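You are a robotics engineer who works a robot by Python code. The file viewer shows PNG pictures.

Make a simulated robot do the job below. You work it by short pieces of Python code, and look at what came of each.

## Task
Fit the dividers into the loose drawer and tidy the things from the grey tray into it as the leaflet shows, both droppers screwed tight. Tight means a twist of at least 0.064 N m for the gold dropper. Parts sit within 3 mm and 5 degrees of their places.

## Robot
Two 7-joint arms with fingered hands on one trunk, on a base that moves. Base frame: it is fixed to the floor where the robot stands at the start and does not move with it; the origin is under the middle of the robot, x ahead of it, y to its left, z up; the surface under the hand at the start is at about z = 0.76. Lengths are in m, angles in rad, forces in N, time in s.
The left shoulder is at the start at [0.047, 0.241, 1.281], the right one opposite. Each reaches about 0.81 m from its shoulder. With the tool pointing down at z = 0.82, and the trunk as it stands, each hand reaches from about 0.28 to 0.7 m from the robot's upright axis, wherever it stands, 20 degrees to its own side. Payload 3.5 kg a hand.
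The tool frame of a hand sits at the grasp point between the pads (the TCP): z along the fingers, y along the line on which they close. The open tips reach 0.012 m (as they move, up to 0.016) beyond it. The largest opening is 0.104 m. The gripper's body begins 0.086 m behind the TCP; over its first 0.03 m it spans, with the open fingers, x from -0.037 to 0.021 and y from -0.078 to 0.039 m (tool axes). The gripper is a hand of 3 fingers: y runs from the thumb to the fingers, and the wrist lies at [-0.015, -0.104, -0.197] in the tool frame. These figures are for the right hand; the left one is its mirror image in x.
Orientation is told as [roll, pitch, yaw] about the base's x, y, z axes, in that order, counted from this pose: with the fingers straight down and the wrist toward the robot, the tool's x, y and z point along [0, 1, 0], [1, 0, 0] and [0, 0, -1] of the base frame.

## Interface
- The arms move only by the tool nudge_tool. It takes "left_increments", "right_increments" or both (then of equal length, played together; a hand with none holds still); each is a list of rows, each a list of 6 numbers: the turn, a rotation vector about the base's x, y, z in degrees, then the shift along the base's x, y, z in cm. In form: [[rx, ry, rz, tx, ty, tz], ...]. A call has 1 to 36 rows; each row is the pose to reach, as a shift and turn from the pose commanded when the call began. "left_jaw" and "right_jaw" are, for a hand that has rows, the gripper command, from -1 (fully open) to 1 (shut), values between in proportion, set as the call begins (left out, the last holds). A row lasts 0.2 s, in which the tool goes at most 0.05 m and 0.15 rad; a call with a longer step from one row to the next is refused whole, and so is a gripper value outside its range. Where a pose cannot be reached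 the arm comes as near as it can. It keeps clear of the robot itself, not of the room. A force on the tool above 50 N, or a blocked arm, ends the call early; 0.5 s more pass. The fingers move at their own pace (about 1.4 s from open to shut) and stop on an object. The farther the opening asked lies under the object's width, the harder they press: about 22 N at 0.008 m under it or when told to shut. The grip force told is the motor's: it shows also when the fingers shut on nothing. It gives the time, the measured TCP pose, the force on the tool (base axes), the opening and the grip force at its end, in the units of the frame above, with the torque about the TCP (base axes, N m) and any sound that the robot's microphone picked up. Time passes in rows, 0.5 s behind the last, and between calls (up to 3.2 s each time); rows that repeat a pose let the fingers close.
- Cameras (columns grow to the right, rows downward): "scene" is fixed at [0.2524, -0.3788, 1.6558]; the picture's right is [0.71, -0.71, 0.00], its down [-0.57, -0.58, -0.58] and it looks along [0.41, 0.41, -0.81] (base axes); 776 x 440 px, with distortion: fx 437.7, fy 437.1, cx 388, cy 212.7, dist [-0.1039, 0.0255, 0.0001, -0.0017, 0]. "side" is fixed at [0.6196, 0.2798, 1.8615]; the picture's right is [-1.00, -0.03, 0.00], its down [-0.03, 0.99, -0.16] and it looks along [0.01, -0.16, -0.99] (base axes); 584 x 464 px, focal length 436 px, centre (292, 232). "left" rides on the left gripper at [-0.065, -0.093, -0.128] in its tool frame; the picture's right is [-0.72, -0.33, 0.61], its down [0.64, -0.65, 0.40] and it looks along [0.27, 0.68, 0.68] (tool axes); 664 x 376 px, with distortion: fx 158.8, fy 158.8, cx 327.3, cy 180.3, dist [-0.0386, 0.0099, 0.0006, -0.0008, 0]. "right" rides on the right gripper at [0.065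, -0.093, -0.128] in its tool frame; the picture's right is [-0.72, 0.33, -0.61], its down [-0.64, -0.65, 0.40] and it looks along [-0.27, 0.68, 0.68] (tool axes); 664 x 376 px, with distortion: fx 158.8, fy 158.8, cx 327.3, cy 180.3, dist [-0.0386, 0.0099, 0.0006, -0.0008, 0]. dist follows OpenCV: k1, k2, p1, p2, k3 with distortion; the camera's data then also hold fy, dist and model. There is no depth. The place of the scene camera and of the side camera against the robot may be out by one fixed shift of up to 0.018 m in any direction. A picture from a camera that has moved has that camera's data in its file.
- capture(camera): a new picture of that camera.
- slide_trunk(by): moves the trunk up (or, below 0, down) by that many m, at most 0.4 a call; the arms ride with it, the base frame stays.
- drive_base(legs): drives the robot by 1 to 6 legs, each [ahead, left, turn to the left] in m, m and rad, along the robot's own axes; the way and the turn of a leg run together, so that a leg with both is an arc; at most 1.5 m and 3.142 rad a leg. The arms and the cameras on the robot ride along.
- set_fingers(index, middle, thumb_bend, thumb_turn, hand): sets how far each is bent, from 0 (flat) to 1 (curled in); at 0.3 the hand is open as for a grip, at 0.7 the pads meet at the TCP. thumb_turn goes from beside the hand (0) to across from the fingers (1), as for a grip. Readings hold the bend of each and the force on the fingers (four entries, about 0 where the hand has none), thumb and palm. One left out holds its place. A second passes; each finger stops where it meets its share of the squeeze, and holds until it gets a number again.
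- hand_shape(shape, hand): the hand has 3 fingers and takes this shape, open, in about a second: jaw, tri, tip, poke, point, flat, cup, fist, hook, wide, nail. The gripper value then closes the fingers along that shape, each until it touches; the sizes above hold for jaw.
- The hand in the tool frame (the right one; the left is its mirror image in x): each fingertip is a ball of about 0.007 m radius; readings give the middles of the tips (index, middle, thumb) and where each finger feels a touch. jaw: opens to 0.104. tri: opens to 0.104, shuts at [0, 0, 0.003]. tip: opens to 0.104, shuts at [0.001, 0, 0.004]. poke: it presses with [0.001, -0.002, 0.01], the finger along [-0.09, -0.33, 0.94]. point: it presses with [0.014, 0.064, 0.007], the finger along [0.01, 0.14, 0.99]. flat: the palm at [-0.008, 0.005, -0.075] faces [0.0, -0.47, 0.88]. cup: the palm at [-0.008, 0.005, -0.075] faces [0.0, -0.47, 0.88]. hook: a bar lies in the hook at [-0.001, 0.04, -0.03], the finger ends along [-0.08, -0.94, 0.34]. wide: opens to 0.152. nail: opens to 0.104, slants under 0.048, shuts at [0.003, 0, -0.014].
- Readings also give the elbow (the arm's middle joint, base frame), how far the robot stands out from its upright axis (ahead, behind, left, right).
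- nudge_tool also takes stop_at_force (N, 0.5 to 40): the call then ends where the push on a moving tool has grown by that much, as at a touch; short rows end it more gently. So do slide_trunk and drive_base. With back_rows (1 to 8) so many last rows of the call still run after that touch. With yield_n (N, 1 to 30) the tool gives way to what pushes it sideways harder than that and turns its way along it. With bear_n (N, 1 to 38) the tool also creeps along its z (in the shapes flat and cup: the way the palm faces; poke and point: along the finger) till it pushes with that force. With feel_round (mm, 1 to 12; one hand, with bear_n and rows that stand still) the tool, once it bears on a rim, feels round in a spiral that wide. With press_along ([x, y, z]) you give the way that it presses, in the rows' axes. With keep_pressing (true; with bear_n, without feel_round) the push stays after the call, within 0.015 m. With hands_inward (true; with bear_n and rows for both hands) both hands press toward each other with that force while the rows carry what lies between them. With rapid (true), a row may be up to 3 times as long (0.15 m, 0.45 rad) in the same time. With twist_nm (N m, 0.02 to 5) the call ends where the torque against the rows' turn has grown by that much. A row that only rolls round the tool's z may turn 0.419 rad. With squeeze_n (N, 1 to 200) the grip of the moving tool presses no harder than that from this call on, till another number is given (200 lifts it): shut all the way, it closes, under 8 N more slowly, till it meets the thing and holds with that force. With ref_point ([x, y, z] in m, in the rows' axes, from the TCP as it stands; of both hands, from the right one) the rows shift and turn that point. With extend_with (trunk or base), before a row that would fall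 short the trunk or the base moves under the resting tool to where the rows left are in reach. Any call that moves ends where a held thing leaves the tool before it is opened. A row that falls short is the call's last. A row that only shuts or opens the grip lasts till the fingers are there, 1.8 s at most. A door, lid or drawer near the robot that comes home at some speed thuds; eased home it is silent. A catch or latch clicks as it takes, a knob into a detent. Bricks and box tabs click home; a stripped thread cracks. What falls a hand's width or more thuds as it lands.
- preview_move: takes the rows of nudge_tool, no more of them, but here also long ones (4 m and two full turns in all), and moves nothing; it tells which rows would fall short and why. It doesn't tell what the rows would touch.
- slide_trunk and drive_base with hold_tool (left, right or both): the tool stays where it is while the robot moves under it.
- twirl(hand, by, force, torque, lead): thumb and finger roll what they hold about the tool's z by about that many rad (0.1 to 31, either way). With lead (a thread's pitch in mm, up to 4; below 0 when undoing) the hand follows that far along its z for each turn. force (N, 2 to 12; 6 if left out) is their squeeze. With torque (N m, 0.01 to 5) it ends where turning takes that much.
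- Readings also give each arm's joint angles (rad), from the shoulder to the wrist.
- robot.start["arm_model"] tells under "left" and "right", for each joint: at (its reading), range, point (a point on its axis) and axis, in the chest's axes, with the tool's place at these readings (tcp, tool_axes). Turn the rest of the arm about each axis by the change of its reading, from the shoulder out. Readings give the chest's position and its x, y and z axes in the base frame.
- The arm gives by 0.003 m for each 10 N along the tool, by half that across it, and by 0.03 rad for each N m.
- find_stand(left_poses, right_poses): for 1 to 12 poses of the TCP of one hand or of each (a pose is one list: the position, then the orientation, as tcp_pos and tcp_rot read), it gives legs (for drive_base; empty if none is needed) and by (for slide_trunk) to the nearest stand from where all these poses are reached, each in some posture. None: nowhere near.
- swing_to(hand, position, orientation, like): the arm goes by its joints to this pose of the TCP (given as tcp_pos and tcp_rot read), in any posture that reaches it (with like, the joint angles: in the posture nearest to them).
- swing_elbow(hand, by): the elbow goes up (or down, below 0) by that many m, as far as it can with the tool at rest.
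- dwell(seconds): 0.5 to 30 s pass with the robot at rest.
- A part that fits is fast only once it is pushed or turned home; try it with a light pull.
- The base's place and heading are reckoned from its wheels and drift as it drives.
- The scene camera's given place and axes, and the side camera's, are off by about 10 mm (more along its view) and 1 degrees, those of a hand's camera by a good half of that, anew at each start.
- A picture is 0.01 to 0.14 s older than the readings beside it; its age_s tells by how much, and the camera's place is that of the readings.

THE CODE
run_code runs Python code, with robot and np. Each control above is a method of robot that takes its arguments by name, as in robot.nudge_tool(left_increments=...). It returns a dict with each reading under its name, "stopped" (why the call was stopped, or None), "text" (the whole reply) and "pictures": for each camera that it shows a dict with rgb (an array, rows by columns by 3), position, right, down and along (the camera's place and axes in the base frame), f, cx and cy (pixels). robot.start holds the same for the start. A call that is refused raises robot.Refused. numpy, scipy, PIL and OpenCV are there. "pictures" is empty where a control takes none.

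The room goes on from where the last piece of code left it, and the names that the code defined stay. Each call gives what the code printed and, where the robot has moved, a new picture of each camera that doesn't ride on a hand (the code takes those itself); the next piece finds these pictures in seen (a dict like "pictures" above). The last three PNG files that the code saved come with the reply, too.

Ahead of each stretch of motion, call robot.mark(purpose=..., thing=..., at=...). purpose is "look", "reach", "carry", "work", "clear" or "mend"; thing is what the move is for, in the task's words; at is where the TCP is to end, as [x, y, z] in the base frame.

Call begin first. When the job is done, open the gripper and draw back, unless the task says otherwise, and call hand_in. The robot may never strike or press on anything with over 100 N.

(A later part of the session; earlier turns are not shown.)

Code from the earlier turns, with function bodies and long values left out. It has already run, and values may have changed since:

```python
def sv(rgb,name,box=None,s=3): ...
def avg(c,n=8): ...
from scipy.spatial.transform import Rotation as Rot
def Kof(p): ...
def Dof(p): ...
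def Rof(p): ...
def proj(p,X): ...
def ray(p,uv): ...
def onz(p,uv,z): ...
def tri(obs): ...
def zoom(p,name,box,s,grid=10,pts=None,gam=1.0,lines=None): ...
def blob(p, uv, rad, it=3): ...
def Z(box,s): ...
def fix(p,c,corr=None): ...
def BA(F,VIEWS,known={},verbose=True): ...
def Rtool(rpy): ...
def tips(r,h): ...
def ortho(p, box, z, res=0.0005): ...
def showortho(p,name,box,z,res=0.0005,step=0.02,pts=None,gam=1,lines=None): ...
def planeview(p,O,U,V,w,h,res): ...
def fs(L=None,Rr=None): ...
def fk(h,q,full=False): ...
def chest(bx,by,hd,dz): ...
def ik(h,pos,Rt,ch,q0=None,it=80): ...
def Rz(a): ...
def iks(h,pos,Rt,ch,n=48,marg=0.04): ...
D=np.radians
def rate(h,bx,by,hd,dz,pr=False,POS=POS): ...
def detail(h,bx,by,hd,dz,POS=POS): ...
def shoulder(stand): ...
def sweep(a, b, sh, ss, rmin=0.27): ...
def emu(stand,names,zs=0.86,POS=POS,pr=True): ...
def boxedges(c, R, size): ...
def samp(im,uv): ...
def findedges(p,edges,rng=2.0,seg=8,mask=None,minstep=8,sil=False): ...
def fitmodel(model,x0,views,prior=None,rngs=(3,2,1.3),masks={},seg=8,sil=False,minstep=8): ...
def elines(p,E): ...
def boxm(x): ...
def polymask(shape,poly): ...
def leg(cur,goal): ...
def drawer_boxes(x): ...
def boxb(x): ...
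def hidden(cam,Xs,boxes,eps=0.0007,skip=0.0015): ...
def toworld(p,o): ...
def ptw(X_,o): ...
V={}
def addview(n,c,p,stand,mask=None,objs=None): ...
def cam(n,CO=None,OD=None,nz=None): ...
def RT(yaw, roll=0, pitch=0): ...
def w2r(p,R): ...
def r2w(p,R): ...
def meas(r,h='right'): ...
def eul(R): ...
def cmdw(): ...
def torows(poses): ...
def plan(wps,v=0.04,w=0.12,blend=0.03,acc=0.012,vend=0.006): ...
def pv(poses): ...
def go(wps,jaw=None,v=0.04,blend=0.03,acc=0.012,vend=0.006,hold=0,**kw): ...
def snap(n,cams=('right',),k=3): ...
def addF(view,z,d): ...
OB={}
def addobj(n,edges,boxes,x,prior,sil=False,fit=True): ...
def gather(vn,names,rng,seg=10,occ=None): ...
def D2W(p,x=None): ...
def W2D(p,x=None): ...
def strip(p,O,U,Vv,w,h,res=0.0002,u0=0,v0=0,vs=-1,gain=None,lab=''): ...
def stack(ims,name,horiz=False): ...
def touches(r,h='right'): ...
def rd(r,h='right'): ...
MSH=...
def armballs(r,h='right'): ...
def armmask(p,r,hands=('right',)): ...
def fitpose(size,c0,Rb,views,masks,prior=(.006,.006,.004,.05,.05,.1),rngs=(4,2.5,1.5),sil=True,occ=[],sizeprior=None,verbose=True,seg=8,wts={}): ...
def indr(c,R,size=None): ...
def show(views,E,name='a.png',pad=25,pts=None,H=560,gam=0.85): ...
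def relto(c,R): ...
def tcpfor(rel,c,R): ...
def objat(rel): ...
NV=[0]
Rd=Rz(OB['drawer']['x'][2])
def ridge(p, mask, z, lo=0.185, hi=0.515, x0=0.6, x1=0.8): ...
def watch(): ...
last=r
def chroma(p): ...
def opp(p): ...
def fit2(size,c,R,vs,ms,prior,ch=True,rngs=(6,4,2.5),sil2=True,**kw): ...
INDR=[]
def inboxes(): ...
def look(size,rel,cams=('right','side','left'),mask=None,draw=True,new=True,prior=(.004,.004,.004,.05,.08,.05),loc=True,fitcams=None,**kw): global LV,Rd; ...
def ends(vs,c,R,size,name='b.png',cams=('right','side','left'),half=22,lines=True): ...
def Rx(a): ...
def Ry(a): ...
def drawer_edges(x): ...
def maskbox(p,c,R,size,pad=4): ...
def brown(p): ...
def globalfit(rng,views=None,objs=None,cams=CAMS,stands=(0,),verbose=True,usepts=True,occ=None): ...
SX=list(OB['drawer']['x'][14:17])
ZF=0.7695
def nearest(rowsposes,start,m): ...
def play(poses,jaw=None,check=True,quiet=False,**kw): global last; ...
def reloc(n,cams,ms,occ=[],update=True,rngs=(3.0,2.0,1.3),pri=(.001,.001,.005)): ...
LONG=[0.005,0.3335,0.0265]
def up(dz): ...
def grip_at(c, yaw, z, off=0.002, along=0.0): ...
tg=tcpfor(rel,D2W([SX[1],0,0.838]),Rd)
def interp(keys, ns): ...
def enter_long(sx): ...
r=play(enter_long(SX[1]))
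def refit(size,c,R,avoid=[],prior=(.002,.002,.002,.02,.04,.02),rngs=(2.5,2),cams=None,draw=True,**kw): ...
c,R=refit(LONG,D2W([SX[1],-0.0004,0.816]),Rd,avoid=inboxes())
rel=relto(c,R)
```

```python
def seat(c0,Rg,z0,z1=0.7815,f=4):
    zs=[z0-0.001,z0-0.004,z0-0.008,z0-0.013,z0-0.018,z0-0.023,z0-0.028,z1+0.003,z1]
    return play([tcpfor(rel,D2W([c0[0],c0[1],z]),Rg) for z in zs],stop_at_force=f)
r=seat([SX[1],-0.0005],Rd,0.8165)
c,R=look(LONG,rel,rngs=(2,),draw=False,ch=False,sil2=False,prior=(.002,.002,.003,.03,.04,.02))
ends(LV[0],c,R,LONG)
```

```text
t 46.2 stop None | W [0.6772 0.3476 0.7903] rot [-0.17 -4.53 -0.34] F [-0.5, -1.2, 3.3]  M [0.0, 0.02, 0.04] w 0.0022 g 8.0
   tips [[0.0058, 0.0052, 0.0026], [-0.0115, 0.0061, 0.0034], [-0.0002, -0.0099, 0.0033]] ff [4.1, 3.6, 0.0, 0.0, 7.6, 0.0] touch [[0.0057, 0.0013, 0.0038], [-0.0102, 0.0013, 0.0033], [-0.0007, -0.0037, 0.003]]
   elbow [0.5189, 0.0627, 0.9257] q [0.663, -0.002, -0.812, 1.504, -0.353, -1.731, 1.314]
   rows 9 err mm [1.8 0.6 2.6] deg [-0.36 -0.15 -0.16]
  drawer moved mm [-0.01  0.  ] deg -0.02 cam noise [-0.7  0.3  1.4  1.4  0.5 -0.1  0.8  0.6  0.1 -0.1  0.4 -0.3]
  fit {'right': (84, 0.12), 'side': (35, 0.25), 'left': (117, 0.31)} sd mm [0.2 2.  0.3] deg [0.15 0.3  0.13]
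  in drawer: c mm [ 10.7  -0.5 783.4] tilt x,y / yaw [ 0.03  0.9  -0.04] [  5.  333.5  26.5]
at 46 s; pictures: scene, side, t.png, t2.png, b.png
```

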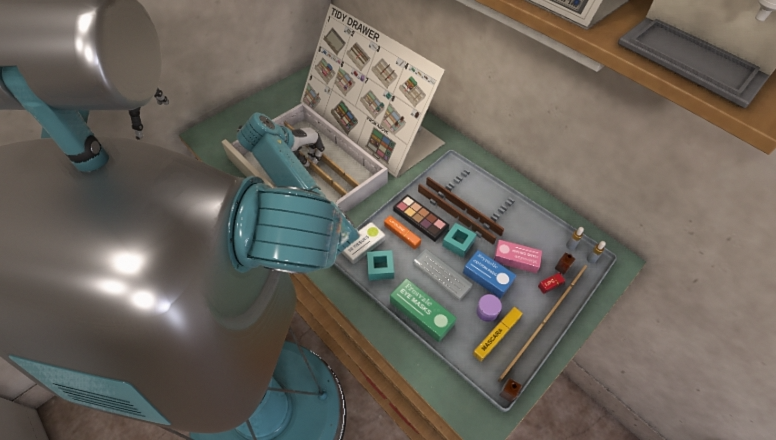

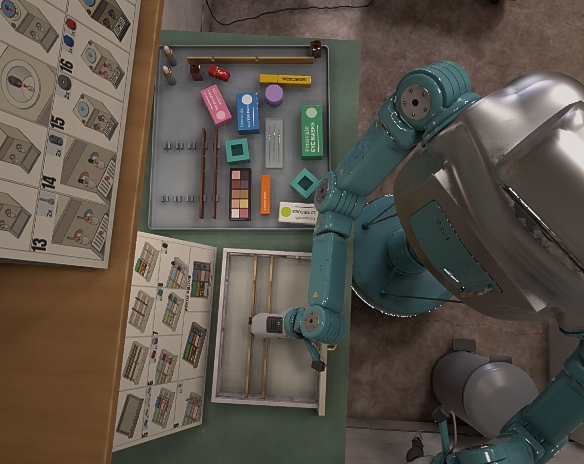

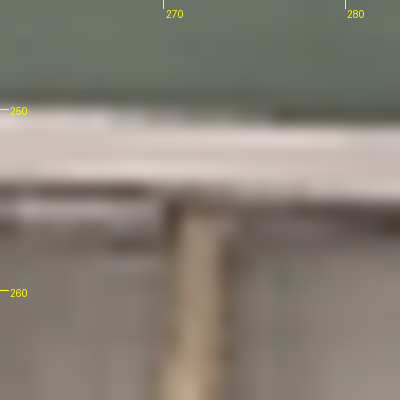

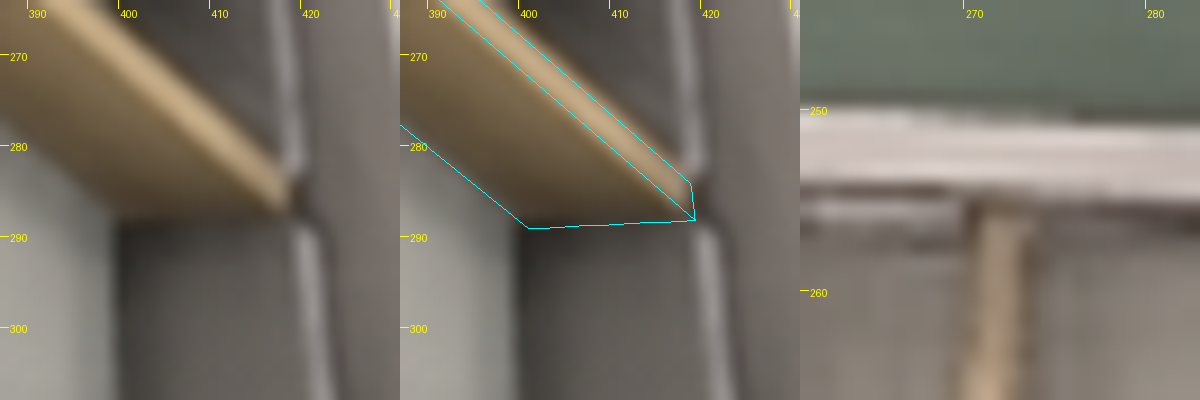

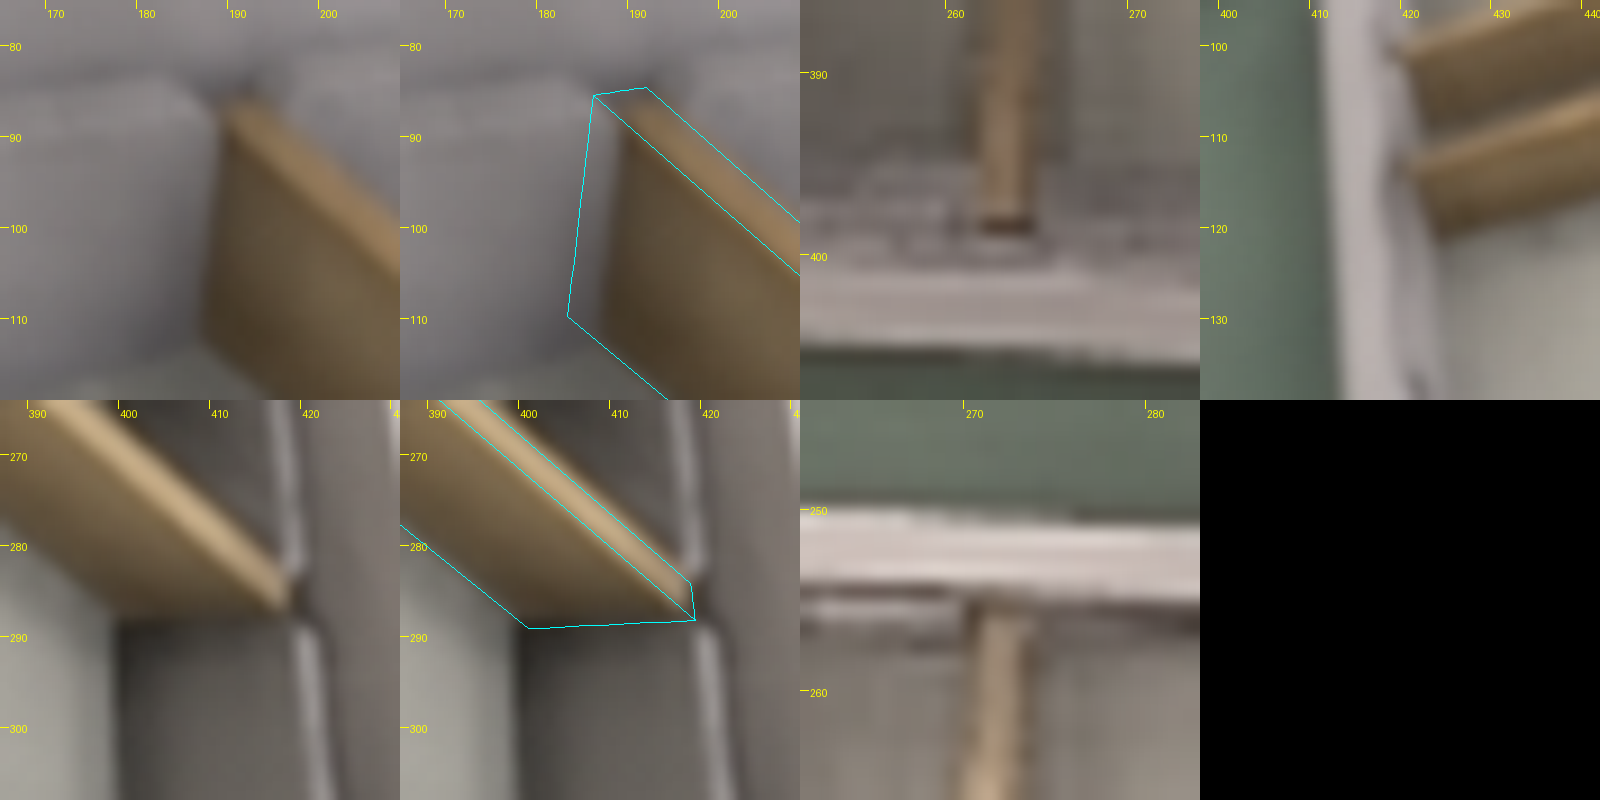

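```python
INDR.append((np.array([SX[1],0,ZF+0.01325]),np.eye(3),LONG))
BIAS=np.array([0.0008,0.0006,0.0006])
g=grip_at(OB['L3']['x'][:2],91.7,0.788,along=-0.001);g=(g[0]-BIAS,g[1])
ps_=[cmdw()]+plan([up(0.04),(np.array([0.73,0.22,0.875]),RT(12)),(np.array([0.79,-0.05,0.875]),RT(50)),(g[0]+[0,0,0.06],g[1]),g],v=0.045,w=0.14,blend=0.035,acc=0.012,vend=0.005)
print(len(ps_),pv(ps_))
robot.mark(purpose='reach',thing='long divider',at=[float(v) for v in g[0]])
r=play(ps_,jaw=0.016)
snap('g3_',('right','scene'))
p=cam('g3_r');zoom(p,'a.png',(130,70,460,330),3.5,lines=elines(p,boxm(OB['L3']['x'])+boxm(OB['masc']['x'])+boxm(OB['lips']['x'])),grid=20)
```

```text
23 every row is in reach
t 52.0 stop None | W [ 0.7483 -0.3343  0.788 ] rot [-0.34  0.23 91.85] F [-0.1, 0.5, -0.2]  M [0.0, 0.01, 0.04] w 0.0171 g 0.0
   tips [[0.0065, 0.0153, 0.0043], [-0.0114, 0.015, 0.0035], [0.0003, -0.0166, 0.0032]] ff [0.0, 0.1, 0.0, 0.0, 0.1, 0.0] touch [None, None, None]
   elbow [0.5369, -0.2922, 1.0575] q [-0.279, 1.098, 0.644, 0.682, 1.728, -1.667, -2.11]
   rows 23 err mm [0.9 2.5 0.6] deg [-0.22 -0.35  0.15]
at 52 s; pictures: scene, side, a.png
```

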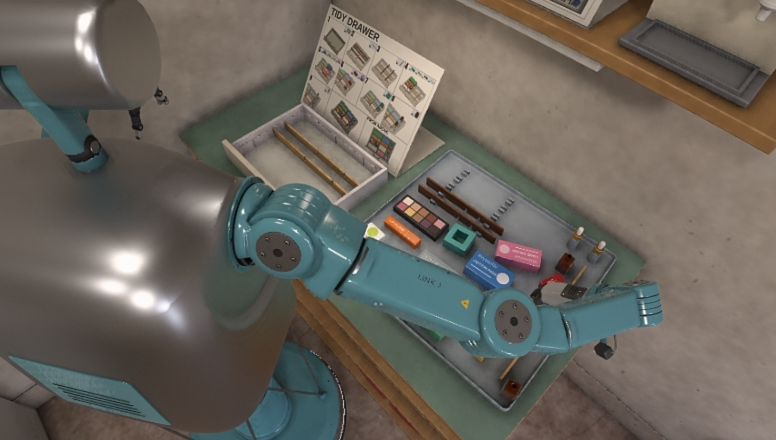

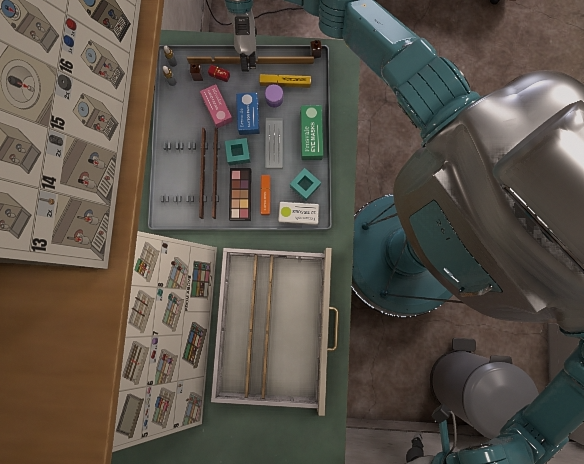

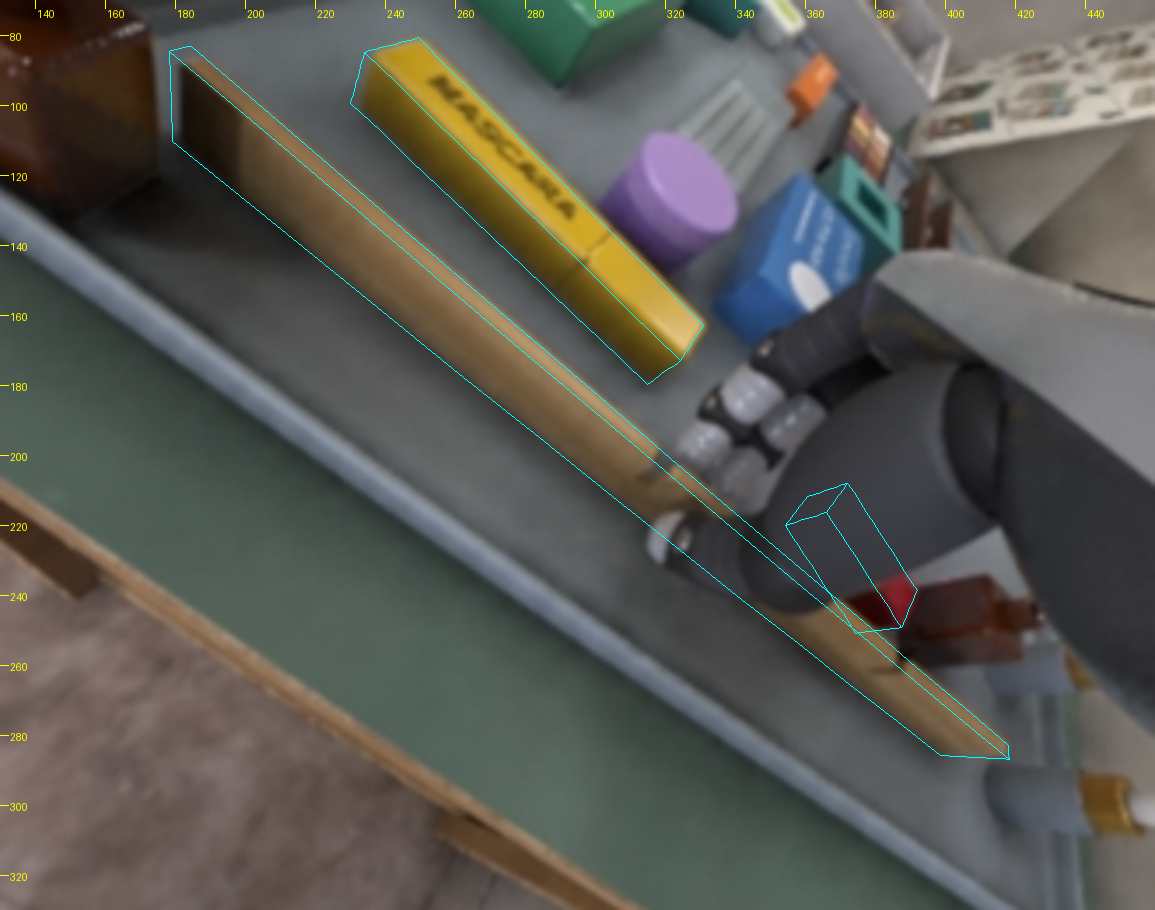

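```python
V['g3_r']['mask']=V['h1_r']['mask']|MSH;V['g3_r']['objs']=['L3','masc','blue','green','h1','orange','b1','b2']
V['g2_r']['mask']=V['h1_r']['mask']|MSH;V['g2_r']['objs']=['L1','S1']
for k in('g3_scene','g2_side','g2_l'): V[k]['objs']=[]
OBX={k:o['x'].copy() for k,o in OB.items()}
globalfit(3.2,verbose=False);globalfit(2,verbose=False);globalfit(1.4)
p=cam('g3_r');zoom(p,'a.png',(130,70,460,330),3.5,lines=elines(p,boxm(OB['L3']['x'])+boxm(OB['masc']['x'])+boxm(OB['blue']['x'])),grid=20)
pm,Rm=meas(last);print('L3 in tool',Rm.T@(np.r_[OB['L3']['x'][:2],0.78]-pm-V['g3_r']['nz'][3:]))
```

```text
cost 1203.565948236228 5258
cost 916.9317671813278 5184
c scene [ -7.7  -2.7  -1.1  -9.5 -12.4  38.4] sd [1.6 1.3 1.  1.6 1.8 1.3]
c side [ 1.1 -1.7 -3.9 -1.4 10.8  6.6] sd [1.6 2.4 1.2 2.6 2.  1.2]
c left [10.   3.3 -6.  -9.2 -4.1  2.7] sd [1.7 1.5 1.4 1.2 1.1 1.1]
c right [-3.5  4.6  5.1 -2.9 -1.  -4.5] sd [0.9 0.8 0.9 0.5 0.7 0.6]
o 0 [-3.11  0.71  0.12] sd [1.  1.1 1.4]
n left [0.2 1.1 0.5 0.  0.2 0.5] sd 
n right [ 0.  -0.6 -0.5 -0.1 -0.2  0.3] sd 
n l1 [ 0.6 -0.3 -1.1  0.2 -0.1  0.3] sd 
n r1 [ 1.1  0.7 -0.2  0.4  0.3 -0. ] sd 
n l2 [ 0.  -0.3  0.6  0.   0.1 -0.6] sd 
n r2 [-0.2 -1.6  0.1 -0.7 -0.3  0.8] sd 
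n h1_r [ 0.2 -0.8  1.5  0.7 -0.  -1.2] sd 
n g1a_r [-0.2 -0.6  0.   0.1 -0.5  0. ] sd 
n g1b_r [-0.5  0.2 -1.3 -0.6  0.2  0. ] sd 
n c1_r [-0.3  0.3  0.  -0.4  1.  -0.2] sd 
n p1_r [-0.6  0.5  1.  -1.  -0.6  1. ] sd 
n v2_r [ 0.  -0.  -0.1  0.5 -0.2 -0.1] sd 
n v3_r [ 0.9  0.9 -1.  -0.6  0.7 -0.6] sd 
n v4_r [-0.5  0.3 -0.8  0.3  0.9 -1.4] sd 
n v5_r [ 0.6  0.6 -0.2  0.3 -0.5  0.7] sd 
n v6_r [-0.3  0.1  0.5  0.5 -0.6 -0.3] sd 
n g2_r [-0.2 -0.9  1.4  0.7 -0.3  1.4] sd 
n g3_r [-1.6  0.6 -0.1 -0.3 -0.1 -0.2] sd 
b drawer [665.2 348.3  -1.5 117.3 166.9   9.7 815.6  13.4 188.9 826.2 764.2   4.1 799.  769.6 -56.1  10.5  49.4  15.9 -99.1   5.7] sd 
b green [ 581.4 -138.6    2.9   53.1  134.4  766.8  800.3] sd 
b masc [ 654.1 -283.1   89.5   23.1  133.7  767.8  787.4] sd 
b pal [756.7  28.5   1.7  52.4 135.7 769.6 778.1] sd 
b blue [ 747.1 -186.2    4.9   53.3   99.7  766.6  798.9] sd 
b orange [694.4  27.6   1.6  22.1  98.9 767.6 787.3] sd 
b tis [609.1  72.4  88.2  51.3  98.1 765.6 787.3] sd 
b pink [ 830.8 -204.9   27.2   45.2  100.1  766.1  794.9] sd 
b lips [ 829.5 -298.7   71.2   21.8   52.8  766.8  788.2] sd 
b h1 [769.5 -82.7   9.9  56.1  56.2 767.1 797.4] sd 
b h2 [594.6  -1.4  49.3  56.   55.9 766.9 797.6] sd 
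b L1 [953.9 -74.5   1.9   5.2 333.1 766.8 794.2] sd 
b L2 [921.7 -72.7   1.7   4.7 333.4 765.5 794.6] sd 
b L3 [ 747.6 -337.6   91.7    5.   334.   765.9  793.8] sd 
b S1 [856.5 -24.5   1.8   5.3 233.5 766.4 791.5] sd 
b S2 [824.1 -25.3   1.8   4.9 231.1 766.6 793.9] sd 
b b1 [ 886.3 -294.1    2.8   25.4   25.   767.   807.6] sd 
b b2 [ 576.5 -371.     6.    25.3   27.4  766.6  805. ] sd 
cost 736.8590886457996 5079
L3 in tool [ 0.0005 -0.0032  0.0078]
at 52 s; pictures: a.png
```

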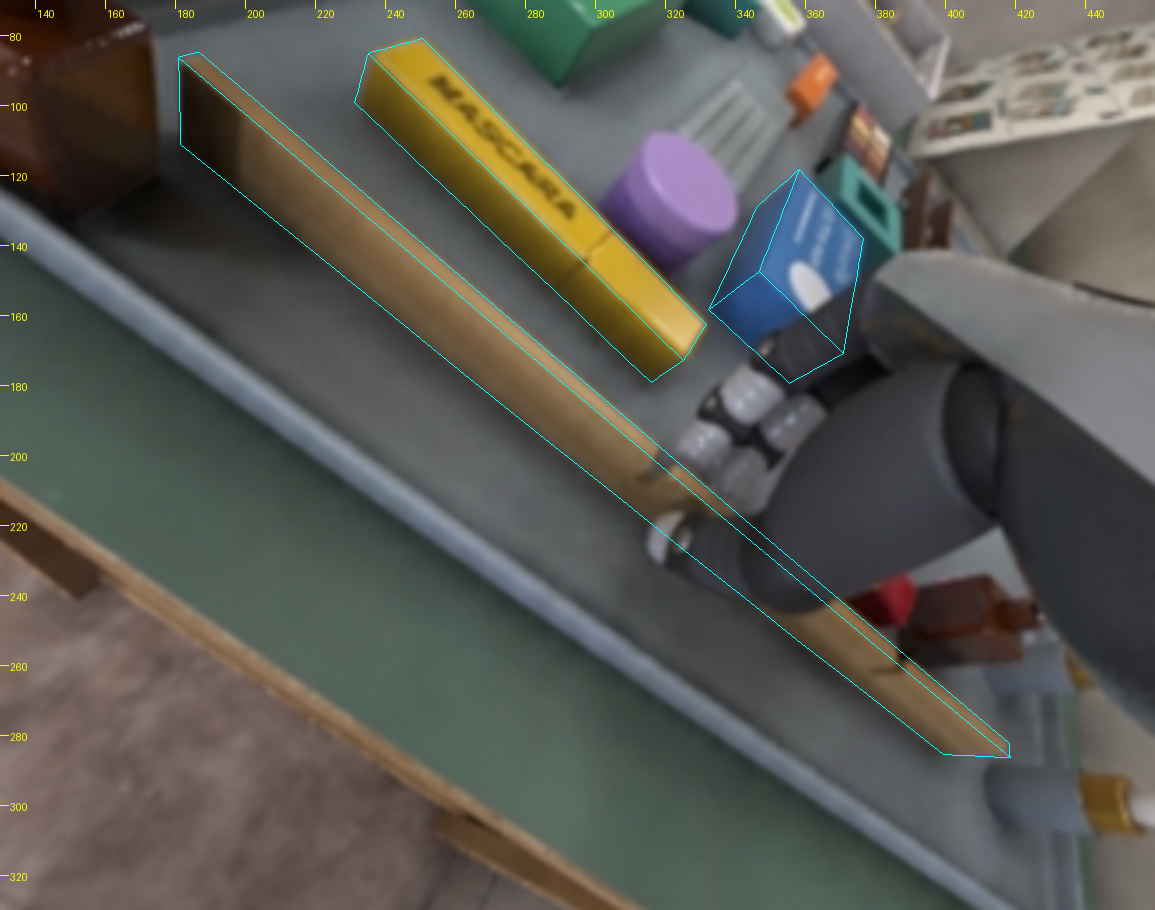

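```python
SX=list(OB['drawer']['x'][14:17]);SY=list(OB['drawer']['x'][17:19]);Rd=Rz(OB['drawer']['x'][2])
p,Q=cmdw()
r=play([(p+[0,-0.0013,0],Q)]*6,jaw=0.0,squeeze_n=8)
assert r['right_finger forces'][4]>4
rel=relto(np.r_[OB['L3']['x'][:2],0.7803],Rz(D(91.7)))
rel=(rel[0],rel[1]@Rz(D(-1.6))@Ry(3))
robot.mark(purpose='carry',thing='long divider',at=[0.611,0.35,0.792])
tg=tcpfor(rel,D2W([SX[0],0,0.841]),Rd)
ps_=plan([up(0.075),(np.array([0.765,-0.22,0.878]),RT(72)),(np.array([0.77,0.0,0.878]),RT(25)),(np.array([0.68,0.2,0.878]),RT(5)),(tg[0]+[0.005,-0.03,0.022],tg[1]),tg],v=0.036,w=0.11,blend=0.03,acc=0.008)
print(len(ps_),pv(ps_))
r=play(ps_)
c,R=look(LONG,rel,rngs=(6,4,2.5),draw=False)
c,R=refit(LONG,*objat(rel),avoid=inboxes(),prior=(.004,.004,.004,.05,.06,.05),rngs=(7,4,2.5));rel=relto(c,R)
```

```text
t 53.6 stop None | W [ 0.7473 -0.3389  0.7884] rot [-0.34  0.29 91.85] F [0.3, 0.5, 1.1] [0.07, -0.2, -0.03] M [0.0, 0.0, -0.01] w 0.0024 g 8.1
   tips [[0.0057, 0.0074, 0.0045], [-0.0117, 0.0075, 0.0047], [-0.0003, -0.0078, 0.0039]] ff [4.6, 2.9, 0.0, 0.1, 7.6, 0.0] touch [[0.0064, 0.0031, 0.0031], [-0.0101, 0.0024, 0.004], [0.0002, -0.0025, 0.0026]]
   elbow [0.5367, -0.2926, 1.0565] q [-0.267, 1.103, 0.635, 0.663, 1.726, -1.669, -2.121]
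   rows 6 err mm [-0.1 -0.8  1. ] deg [-0.28 -0.35  0.15]
28 every row is in reach
t 59.8 stop None | W [0.6102 0.351  0.8484] rot [-0.69 -2.75  0.17] F [-0.2, -0.7, -0.7]  M [-0.01, 0.0, 0.04] w 0.0029 g 7.9
   tips [[0.0054, 0.0059, 0.0028], [-0.0109, 0.0058, 0.0039], [0.0004, -0.009, 0.0033]] ff [4.5, 2.7, 0.0, 0.0, 7.0, 0.0] touch [[0.006, 0.0007, 0.0024], [-0.0113, 0.001, 0.0033], [0.0, -0.0041, 0.0032]]
   elbow [0.637, 0.0954, 1.0694] q [1.36, 0.15, -1.639, 1.705, 0.63, -1.908, 2.117]
   rows 28 err mm [2.  1.  0.3] deg [-0.6   0.25  0.01]
  drawer moved mm [0.11 0.15] deg 0.03 cam noise [ 1.6 -0.6  1.3  0.4  1.3  0.   0.7  0.4  0.4 -0.1  0.5 -0.3]
  fit {'right': (60, 0.05), 'side': (10, 0.07), 'left': (1, 0.19)} sd mm [0.2 0.4 0.3] deg [0.17 0.43 0.13]
  in drawer: c mm [-56.6   0.9 842.1] tilt x,y / yaw [-0.16 -1.06  0.14] [  5.  333.5  26.5]
  fit {'right': (44, 0.06), 'side': (10, 0.07), 'left': (1, 0.19)} sd mm [0.2 0.4 0.3] deg [0.18 0.51 0.13]
  in drawer: c mm [-56.6   0.9 842. ] tilt x,y / yaw [-0.16 -1.21  0.15] [  5.  333.5  26.5]
at 60 s; pictures: scene, side, t.png, a.png
```

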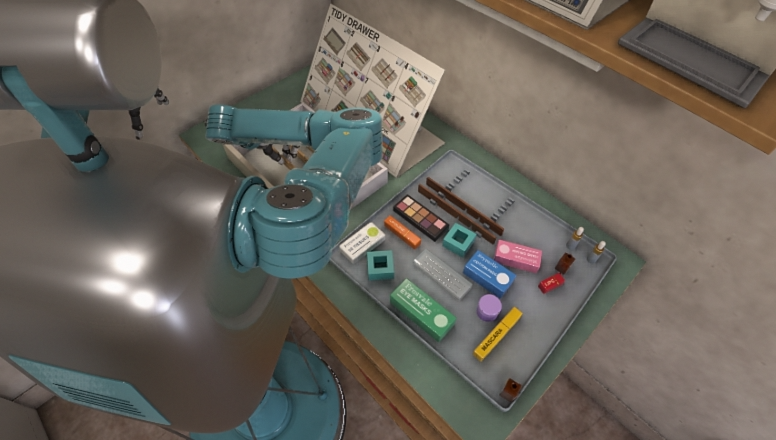

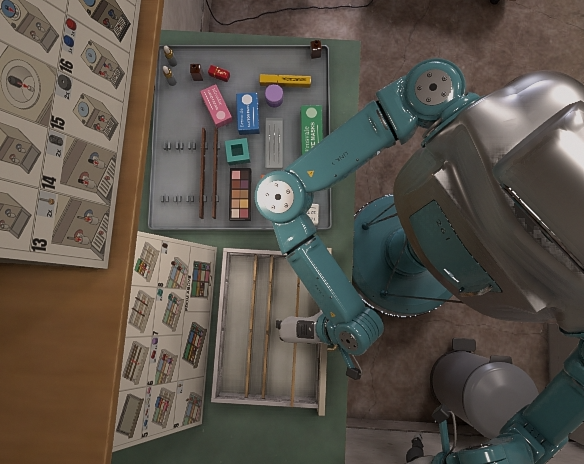

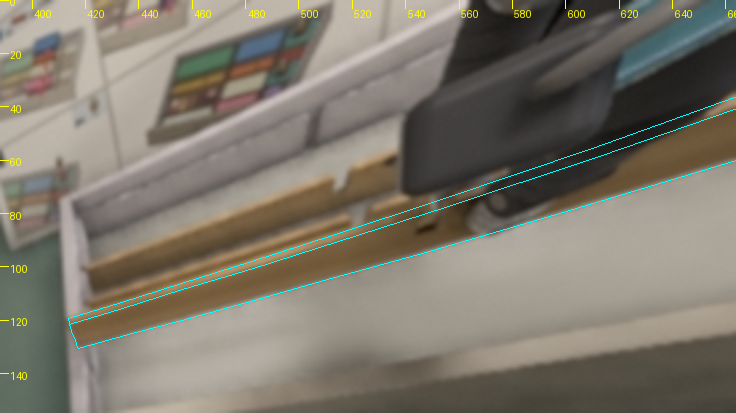

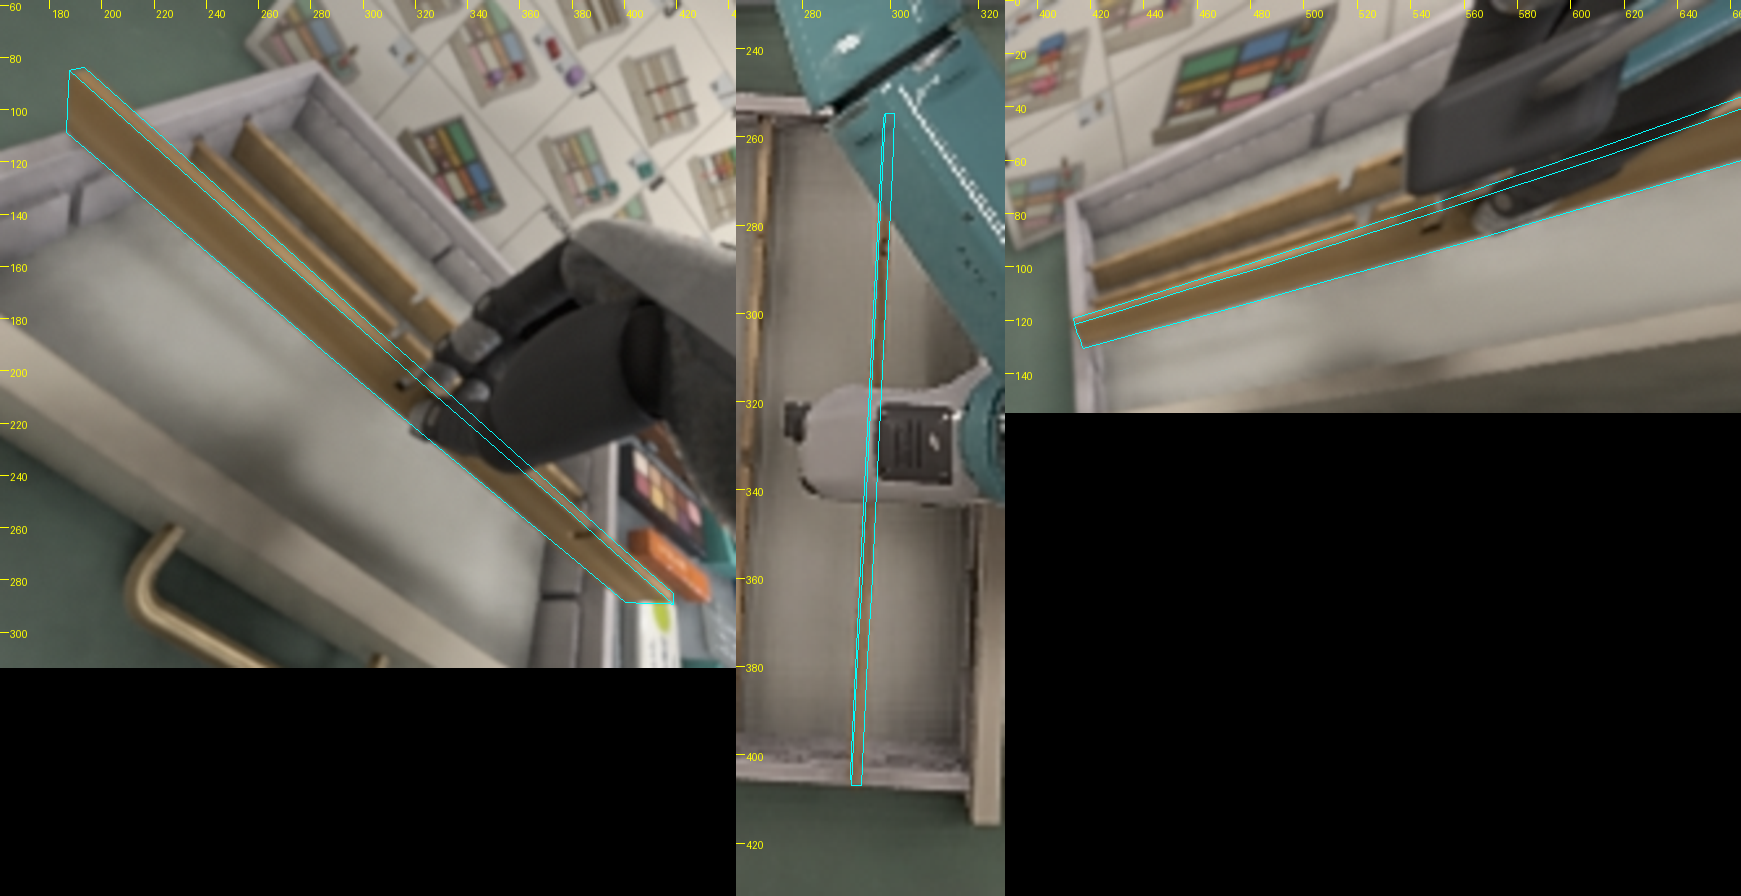

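```python
r=play(enter_long(SX[0]))
NV[0]+=1;n='v%d_'%NV[0];snap(n,('right','side','left'))
c,R=look(LONG,rel,new=False,rngs=(2.5,),draw=False,ch=False,sil2=False,prior=(.002,.002,.003,.03,.04,.02))
c,R=refit(LONG,*objat(rel),avoid=inboxes(),rngs=(4,2.5),draw=False);rel=relto(c,R)
ends(LV[0],c,R,LONG)
```

```text
t 62.2 stop None | W [0.6103 0.3477 0.822 ] rot [-0.57 -1.78  0.23] F [0.3, -1.5, -0.2]  M [0.03, -0.03, -0.01] w 0.0021 g 8.4
   tips [[0.0054, 0.0059, 0.0028], [-0.0106, 0.005, 0.0044], [0.0004, -0.009, 0.0033]] ff [4.9, 2.6, 0.1, 0.0, 7.3, 0.1] touch [[0.0057, 0.0003, 0.003], [-0.012, 0.0004, 0.0038], [0.0006, -0.0047, 0.0026]]
   elbow [0.6358, 0.0954, 1.0597] q [1.325, 0.152, -1.674, 1.667, 0.607, -1.847, 2.128]
   rows 10 err mm [ 1.5 -0.9 -0.1] deg [-0.68  0.01  0.22]
  drawer moved mm [0.06 0.11] deg 0.01 cam noise [ 0.2 -0.5  0.2 -0.6 -0.6 -0.1  1.1  0.5  0.1 -0.1  0.4 -0.4]
  fit {'right': (51, 0.33), 'side': (18, 0.1), 'left': (101, 0.18)} sd mm [0.3 0.5 0.4] deg [0.23 0.44 0.15]
  in drawer: c mm [-56.3  -0.3 817.5] tilt x,y / yaw [ 2.42 -1.91 -0.11] [  5.  333.5  26.5]
  fit {'right': (47, 0.21), 'side': (9, 0.1), 'left': (90, 0.1)} sd mm [0.4 0.4 0.5] deg [0.26 0.54 0.21]
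  in drawer: c mm [-57.6  -0.7 816.8] tilt x,y / yaw [ 3.55 -0.51 -0.37] [  5.  333.5  26.5]
at 62 s; pictures: scene, side, t.png, t2.png, b.png
```

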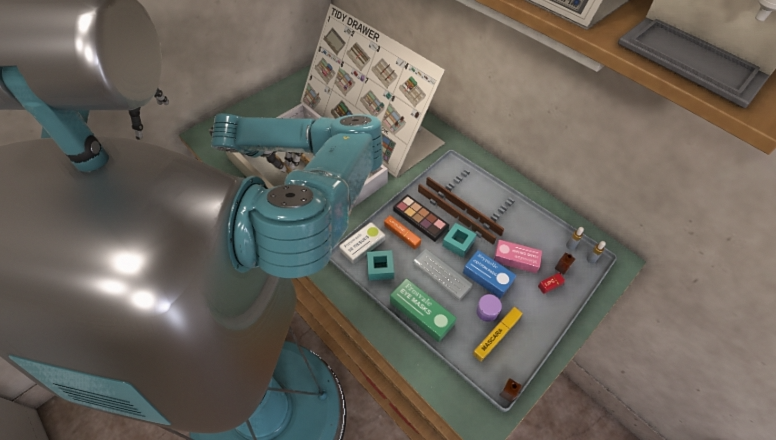

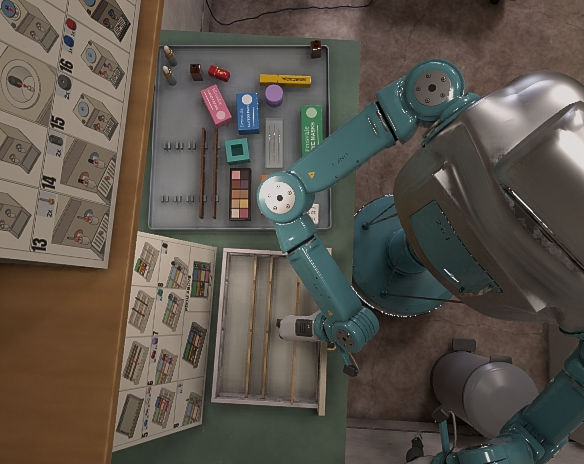

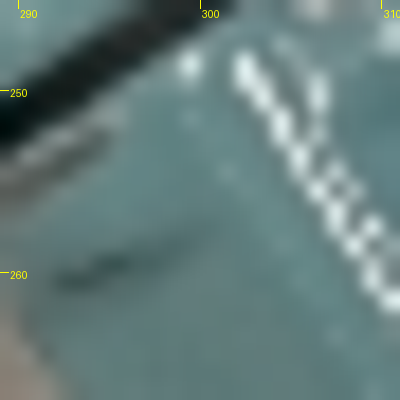

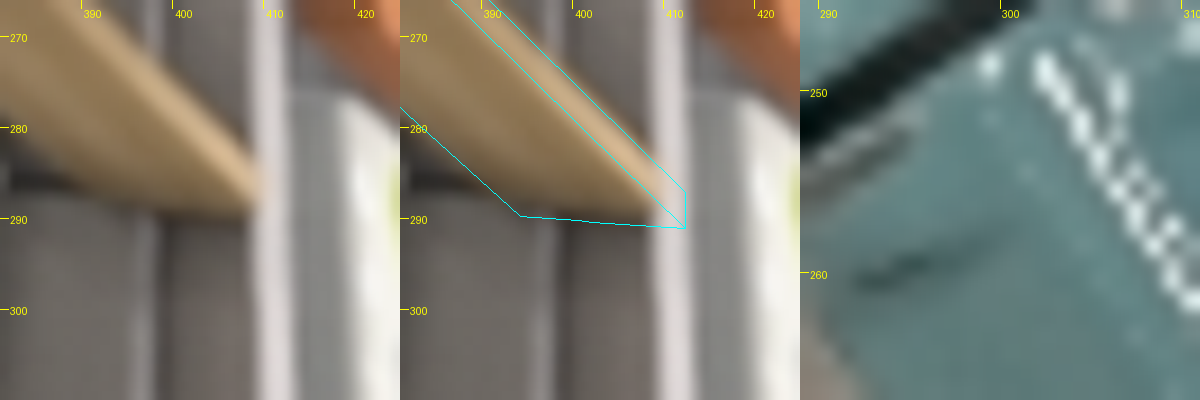

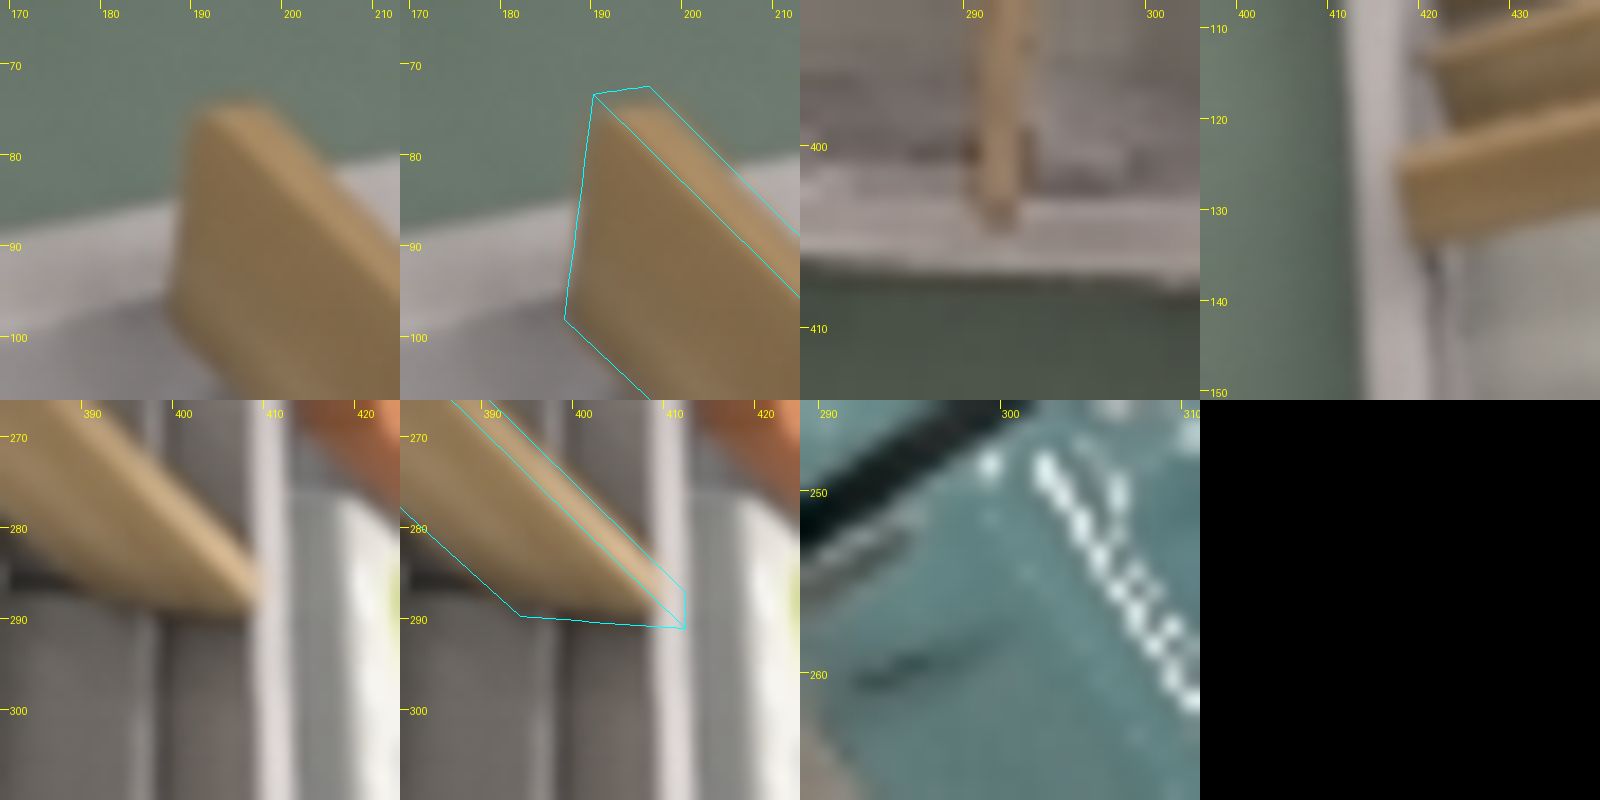

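```python
c,R=refit(LONG,D2W([SX[0],-0.0003,0.8152]),Rd@Rx(4.2),avoid=inboxes(),rngs=(3,2),draw=False);rel=relto(c,R)
cd=W2D(c);a=Rot.from_matrix(Rd.T@R).as_euler('xyz',degrees=True)
K=interp([(SX[0],cd[1]-0.0013,cd[2],a[0]),(SX[0],cd[1]-0.0015,cd[2]-0.003,a[0]-1.2),(SX[0],cd[1]-0.0015,cd[2]-0.011,0.3)],[2,3])
r=play([tcpfor(rel,D2W(k[:3]),Rd@Rx(k[3])) for k in K])
c,R=look(LONG,rel,rngs=(2.5,),draw=False,ch=False,sil2=False,prior=(.002,.002,.003,.03,.04,.02))
c,R=refit(LONG,*objat(rel),avoid=inboxes(),rngs=(7,4,2.5),draw=False,prior=(.002,.002,.002,.06,.04,.02))
ends(LV[0],c,R,LONG)
```

```text
fit {'right': (48, 0.22), 'side': (9, 0.04), 'left': (89, 0.1)} sd mm [0.3 0.4 0.4] deg [0.24 0.57 0.19]
  in drawer: c mm [-57.4  -0.9 816.6] tilt x,y / yaw [ 3.75 -0.24 -0.2 ] [  5.  333.5  26.5]
t 63.8 stop None | W [0.6099 0.3489 0.8107] rot [-3.9  -1.43  0.29] F [-1.0, 2.2, -0.4]  M [-0.01, 0.06, 0.03] w 0.0021 g 8.1
   tips [[0.0054, 0.0059, 0.0028], [-0.0106, 0.005, 0.0044], [0.0004, -0.009, 0.0033]] ff [4.5, 2.7, 0.0, 0.0, 7.7, 0.0] touch [[0.0064, 0.0013, 0.0026], [-0.0114, -0.0002, 0.003], [0.0008, -0.0033, 0.0032]]
   elbow [0.6304, 0.103, 1.0568] q [1.316, 0.122, -1.681, 1.597, 0.625, -1.845, 2.086]
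   rows 6 err mm [-0.1  1.5 -0.4] deg [-0.55  0.02 -0.  ]
  drawer moved mm [-0.03 -0.01] deg 0.01 cam noise [ 0.1  0.1  0.3  0.1 -0.5 -0.5  1.   0.5 -0.1 -0.2  0.4 -0.3]
  fit {'right': (87, 0.06), 'side': (17, 0.06), 'left': (67, 0.06)} sd mm [0.3 0.5 0.3] deg [0.19 0.31 0.15]
  in drawer: c mm [-56.5  -0.  804.9] tilt x,y / yaw [-0.61  1.87  0.12] [  5.  333.5  26.5]
  fit {'right': (61, 0.13), 'side': (9, 0.1), 'left': (78, 0.08)} sd mm [0.3 0.5 0.3] deg [0.19 0.37 0.15]
  in drawer: c mm [-55.9  -0.  804.5] tilt x,y / yaw [-1.    1.8  -0.17] [  5.  333.5  26.5]
at 64 s; pictures: scene, side, t.png, t2.png, b.png
```

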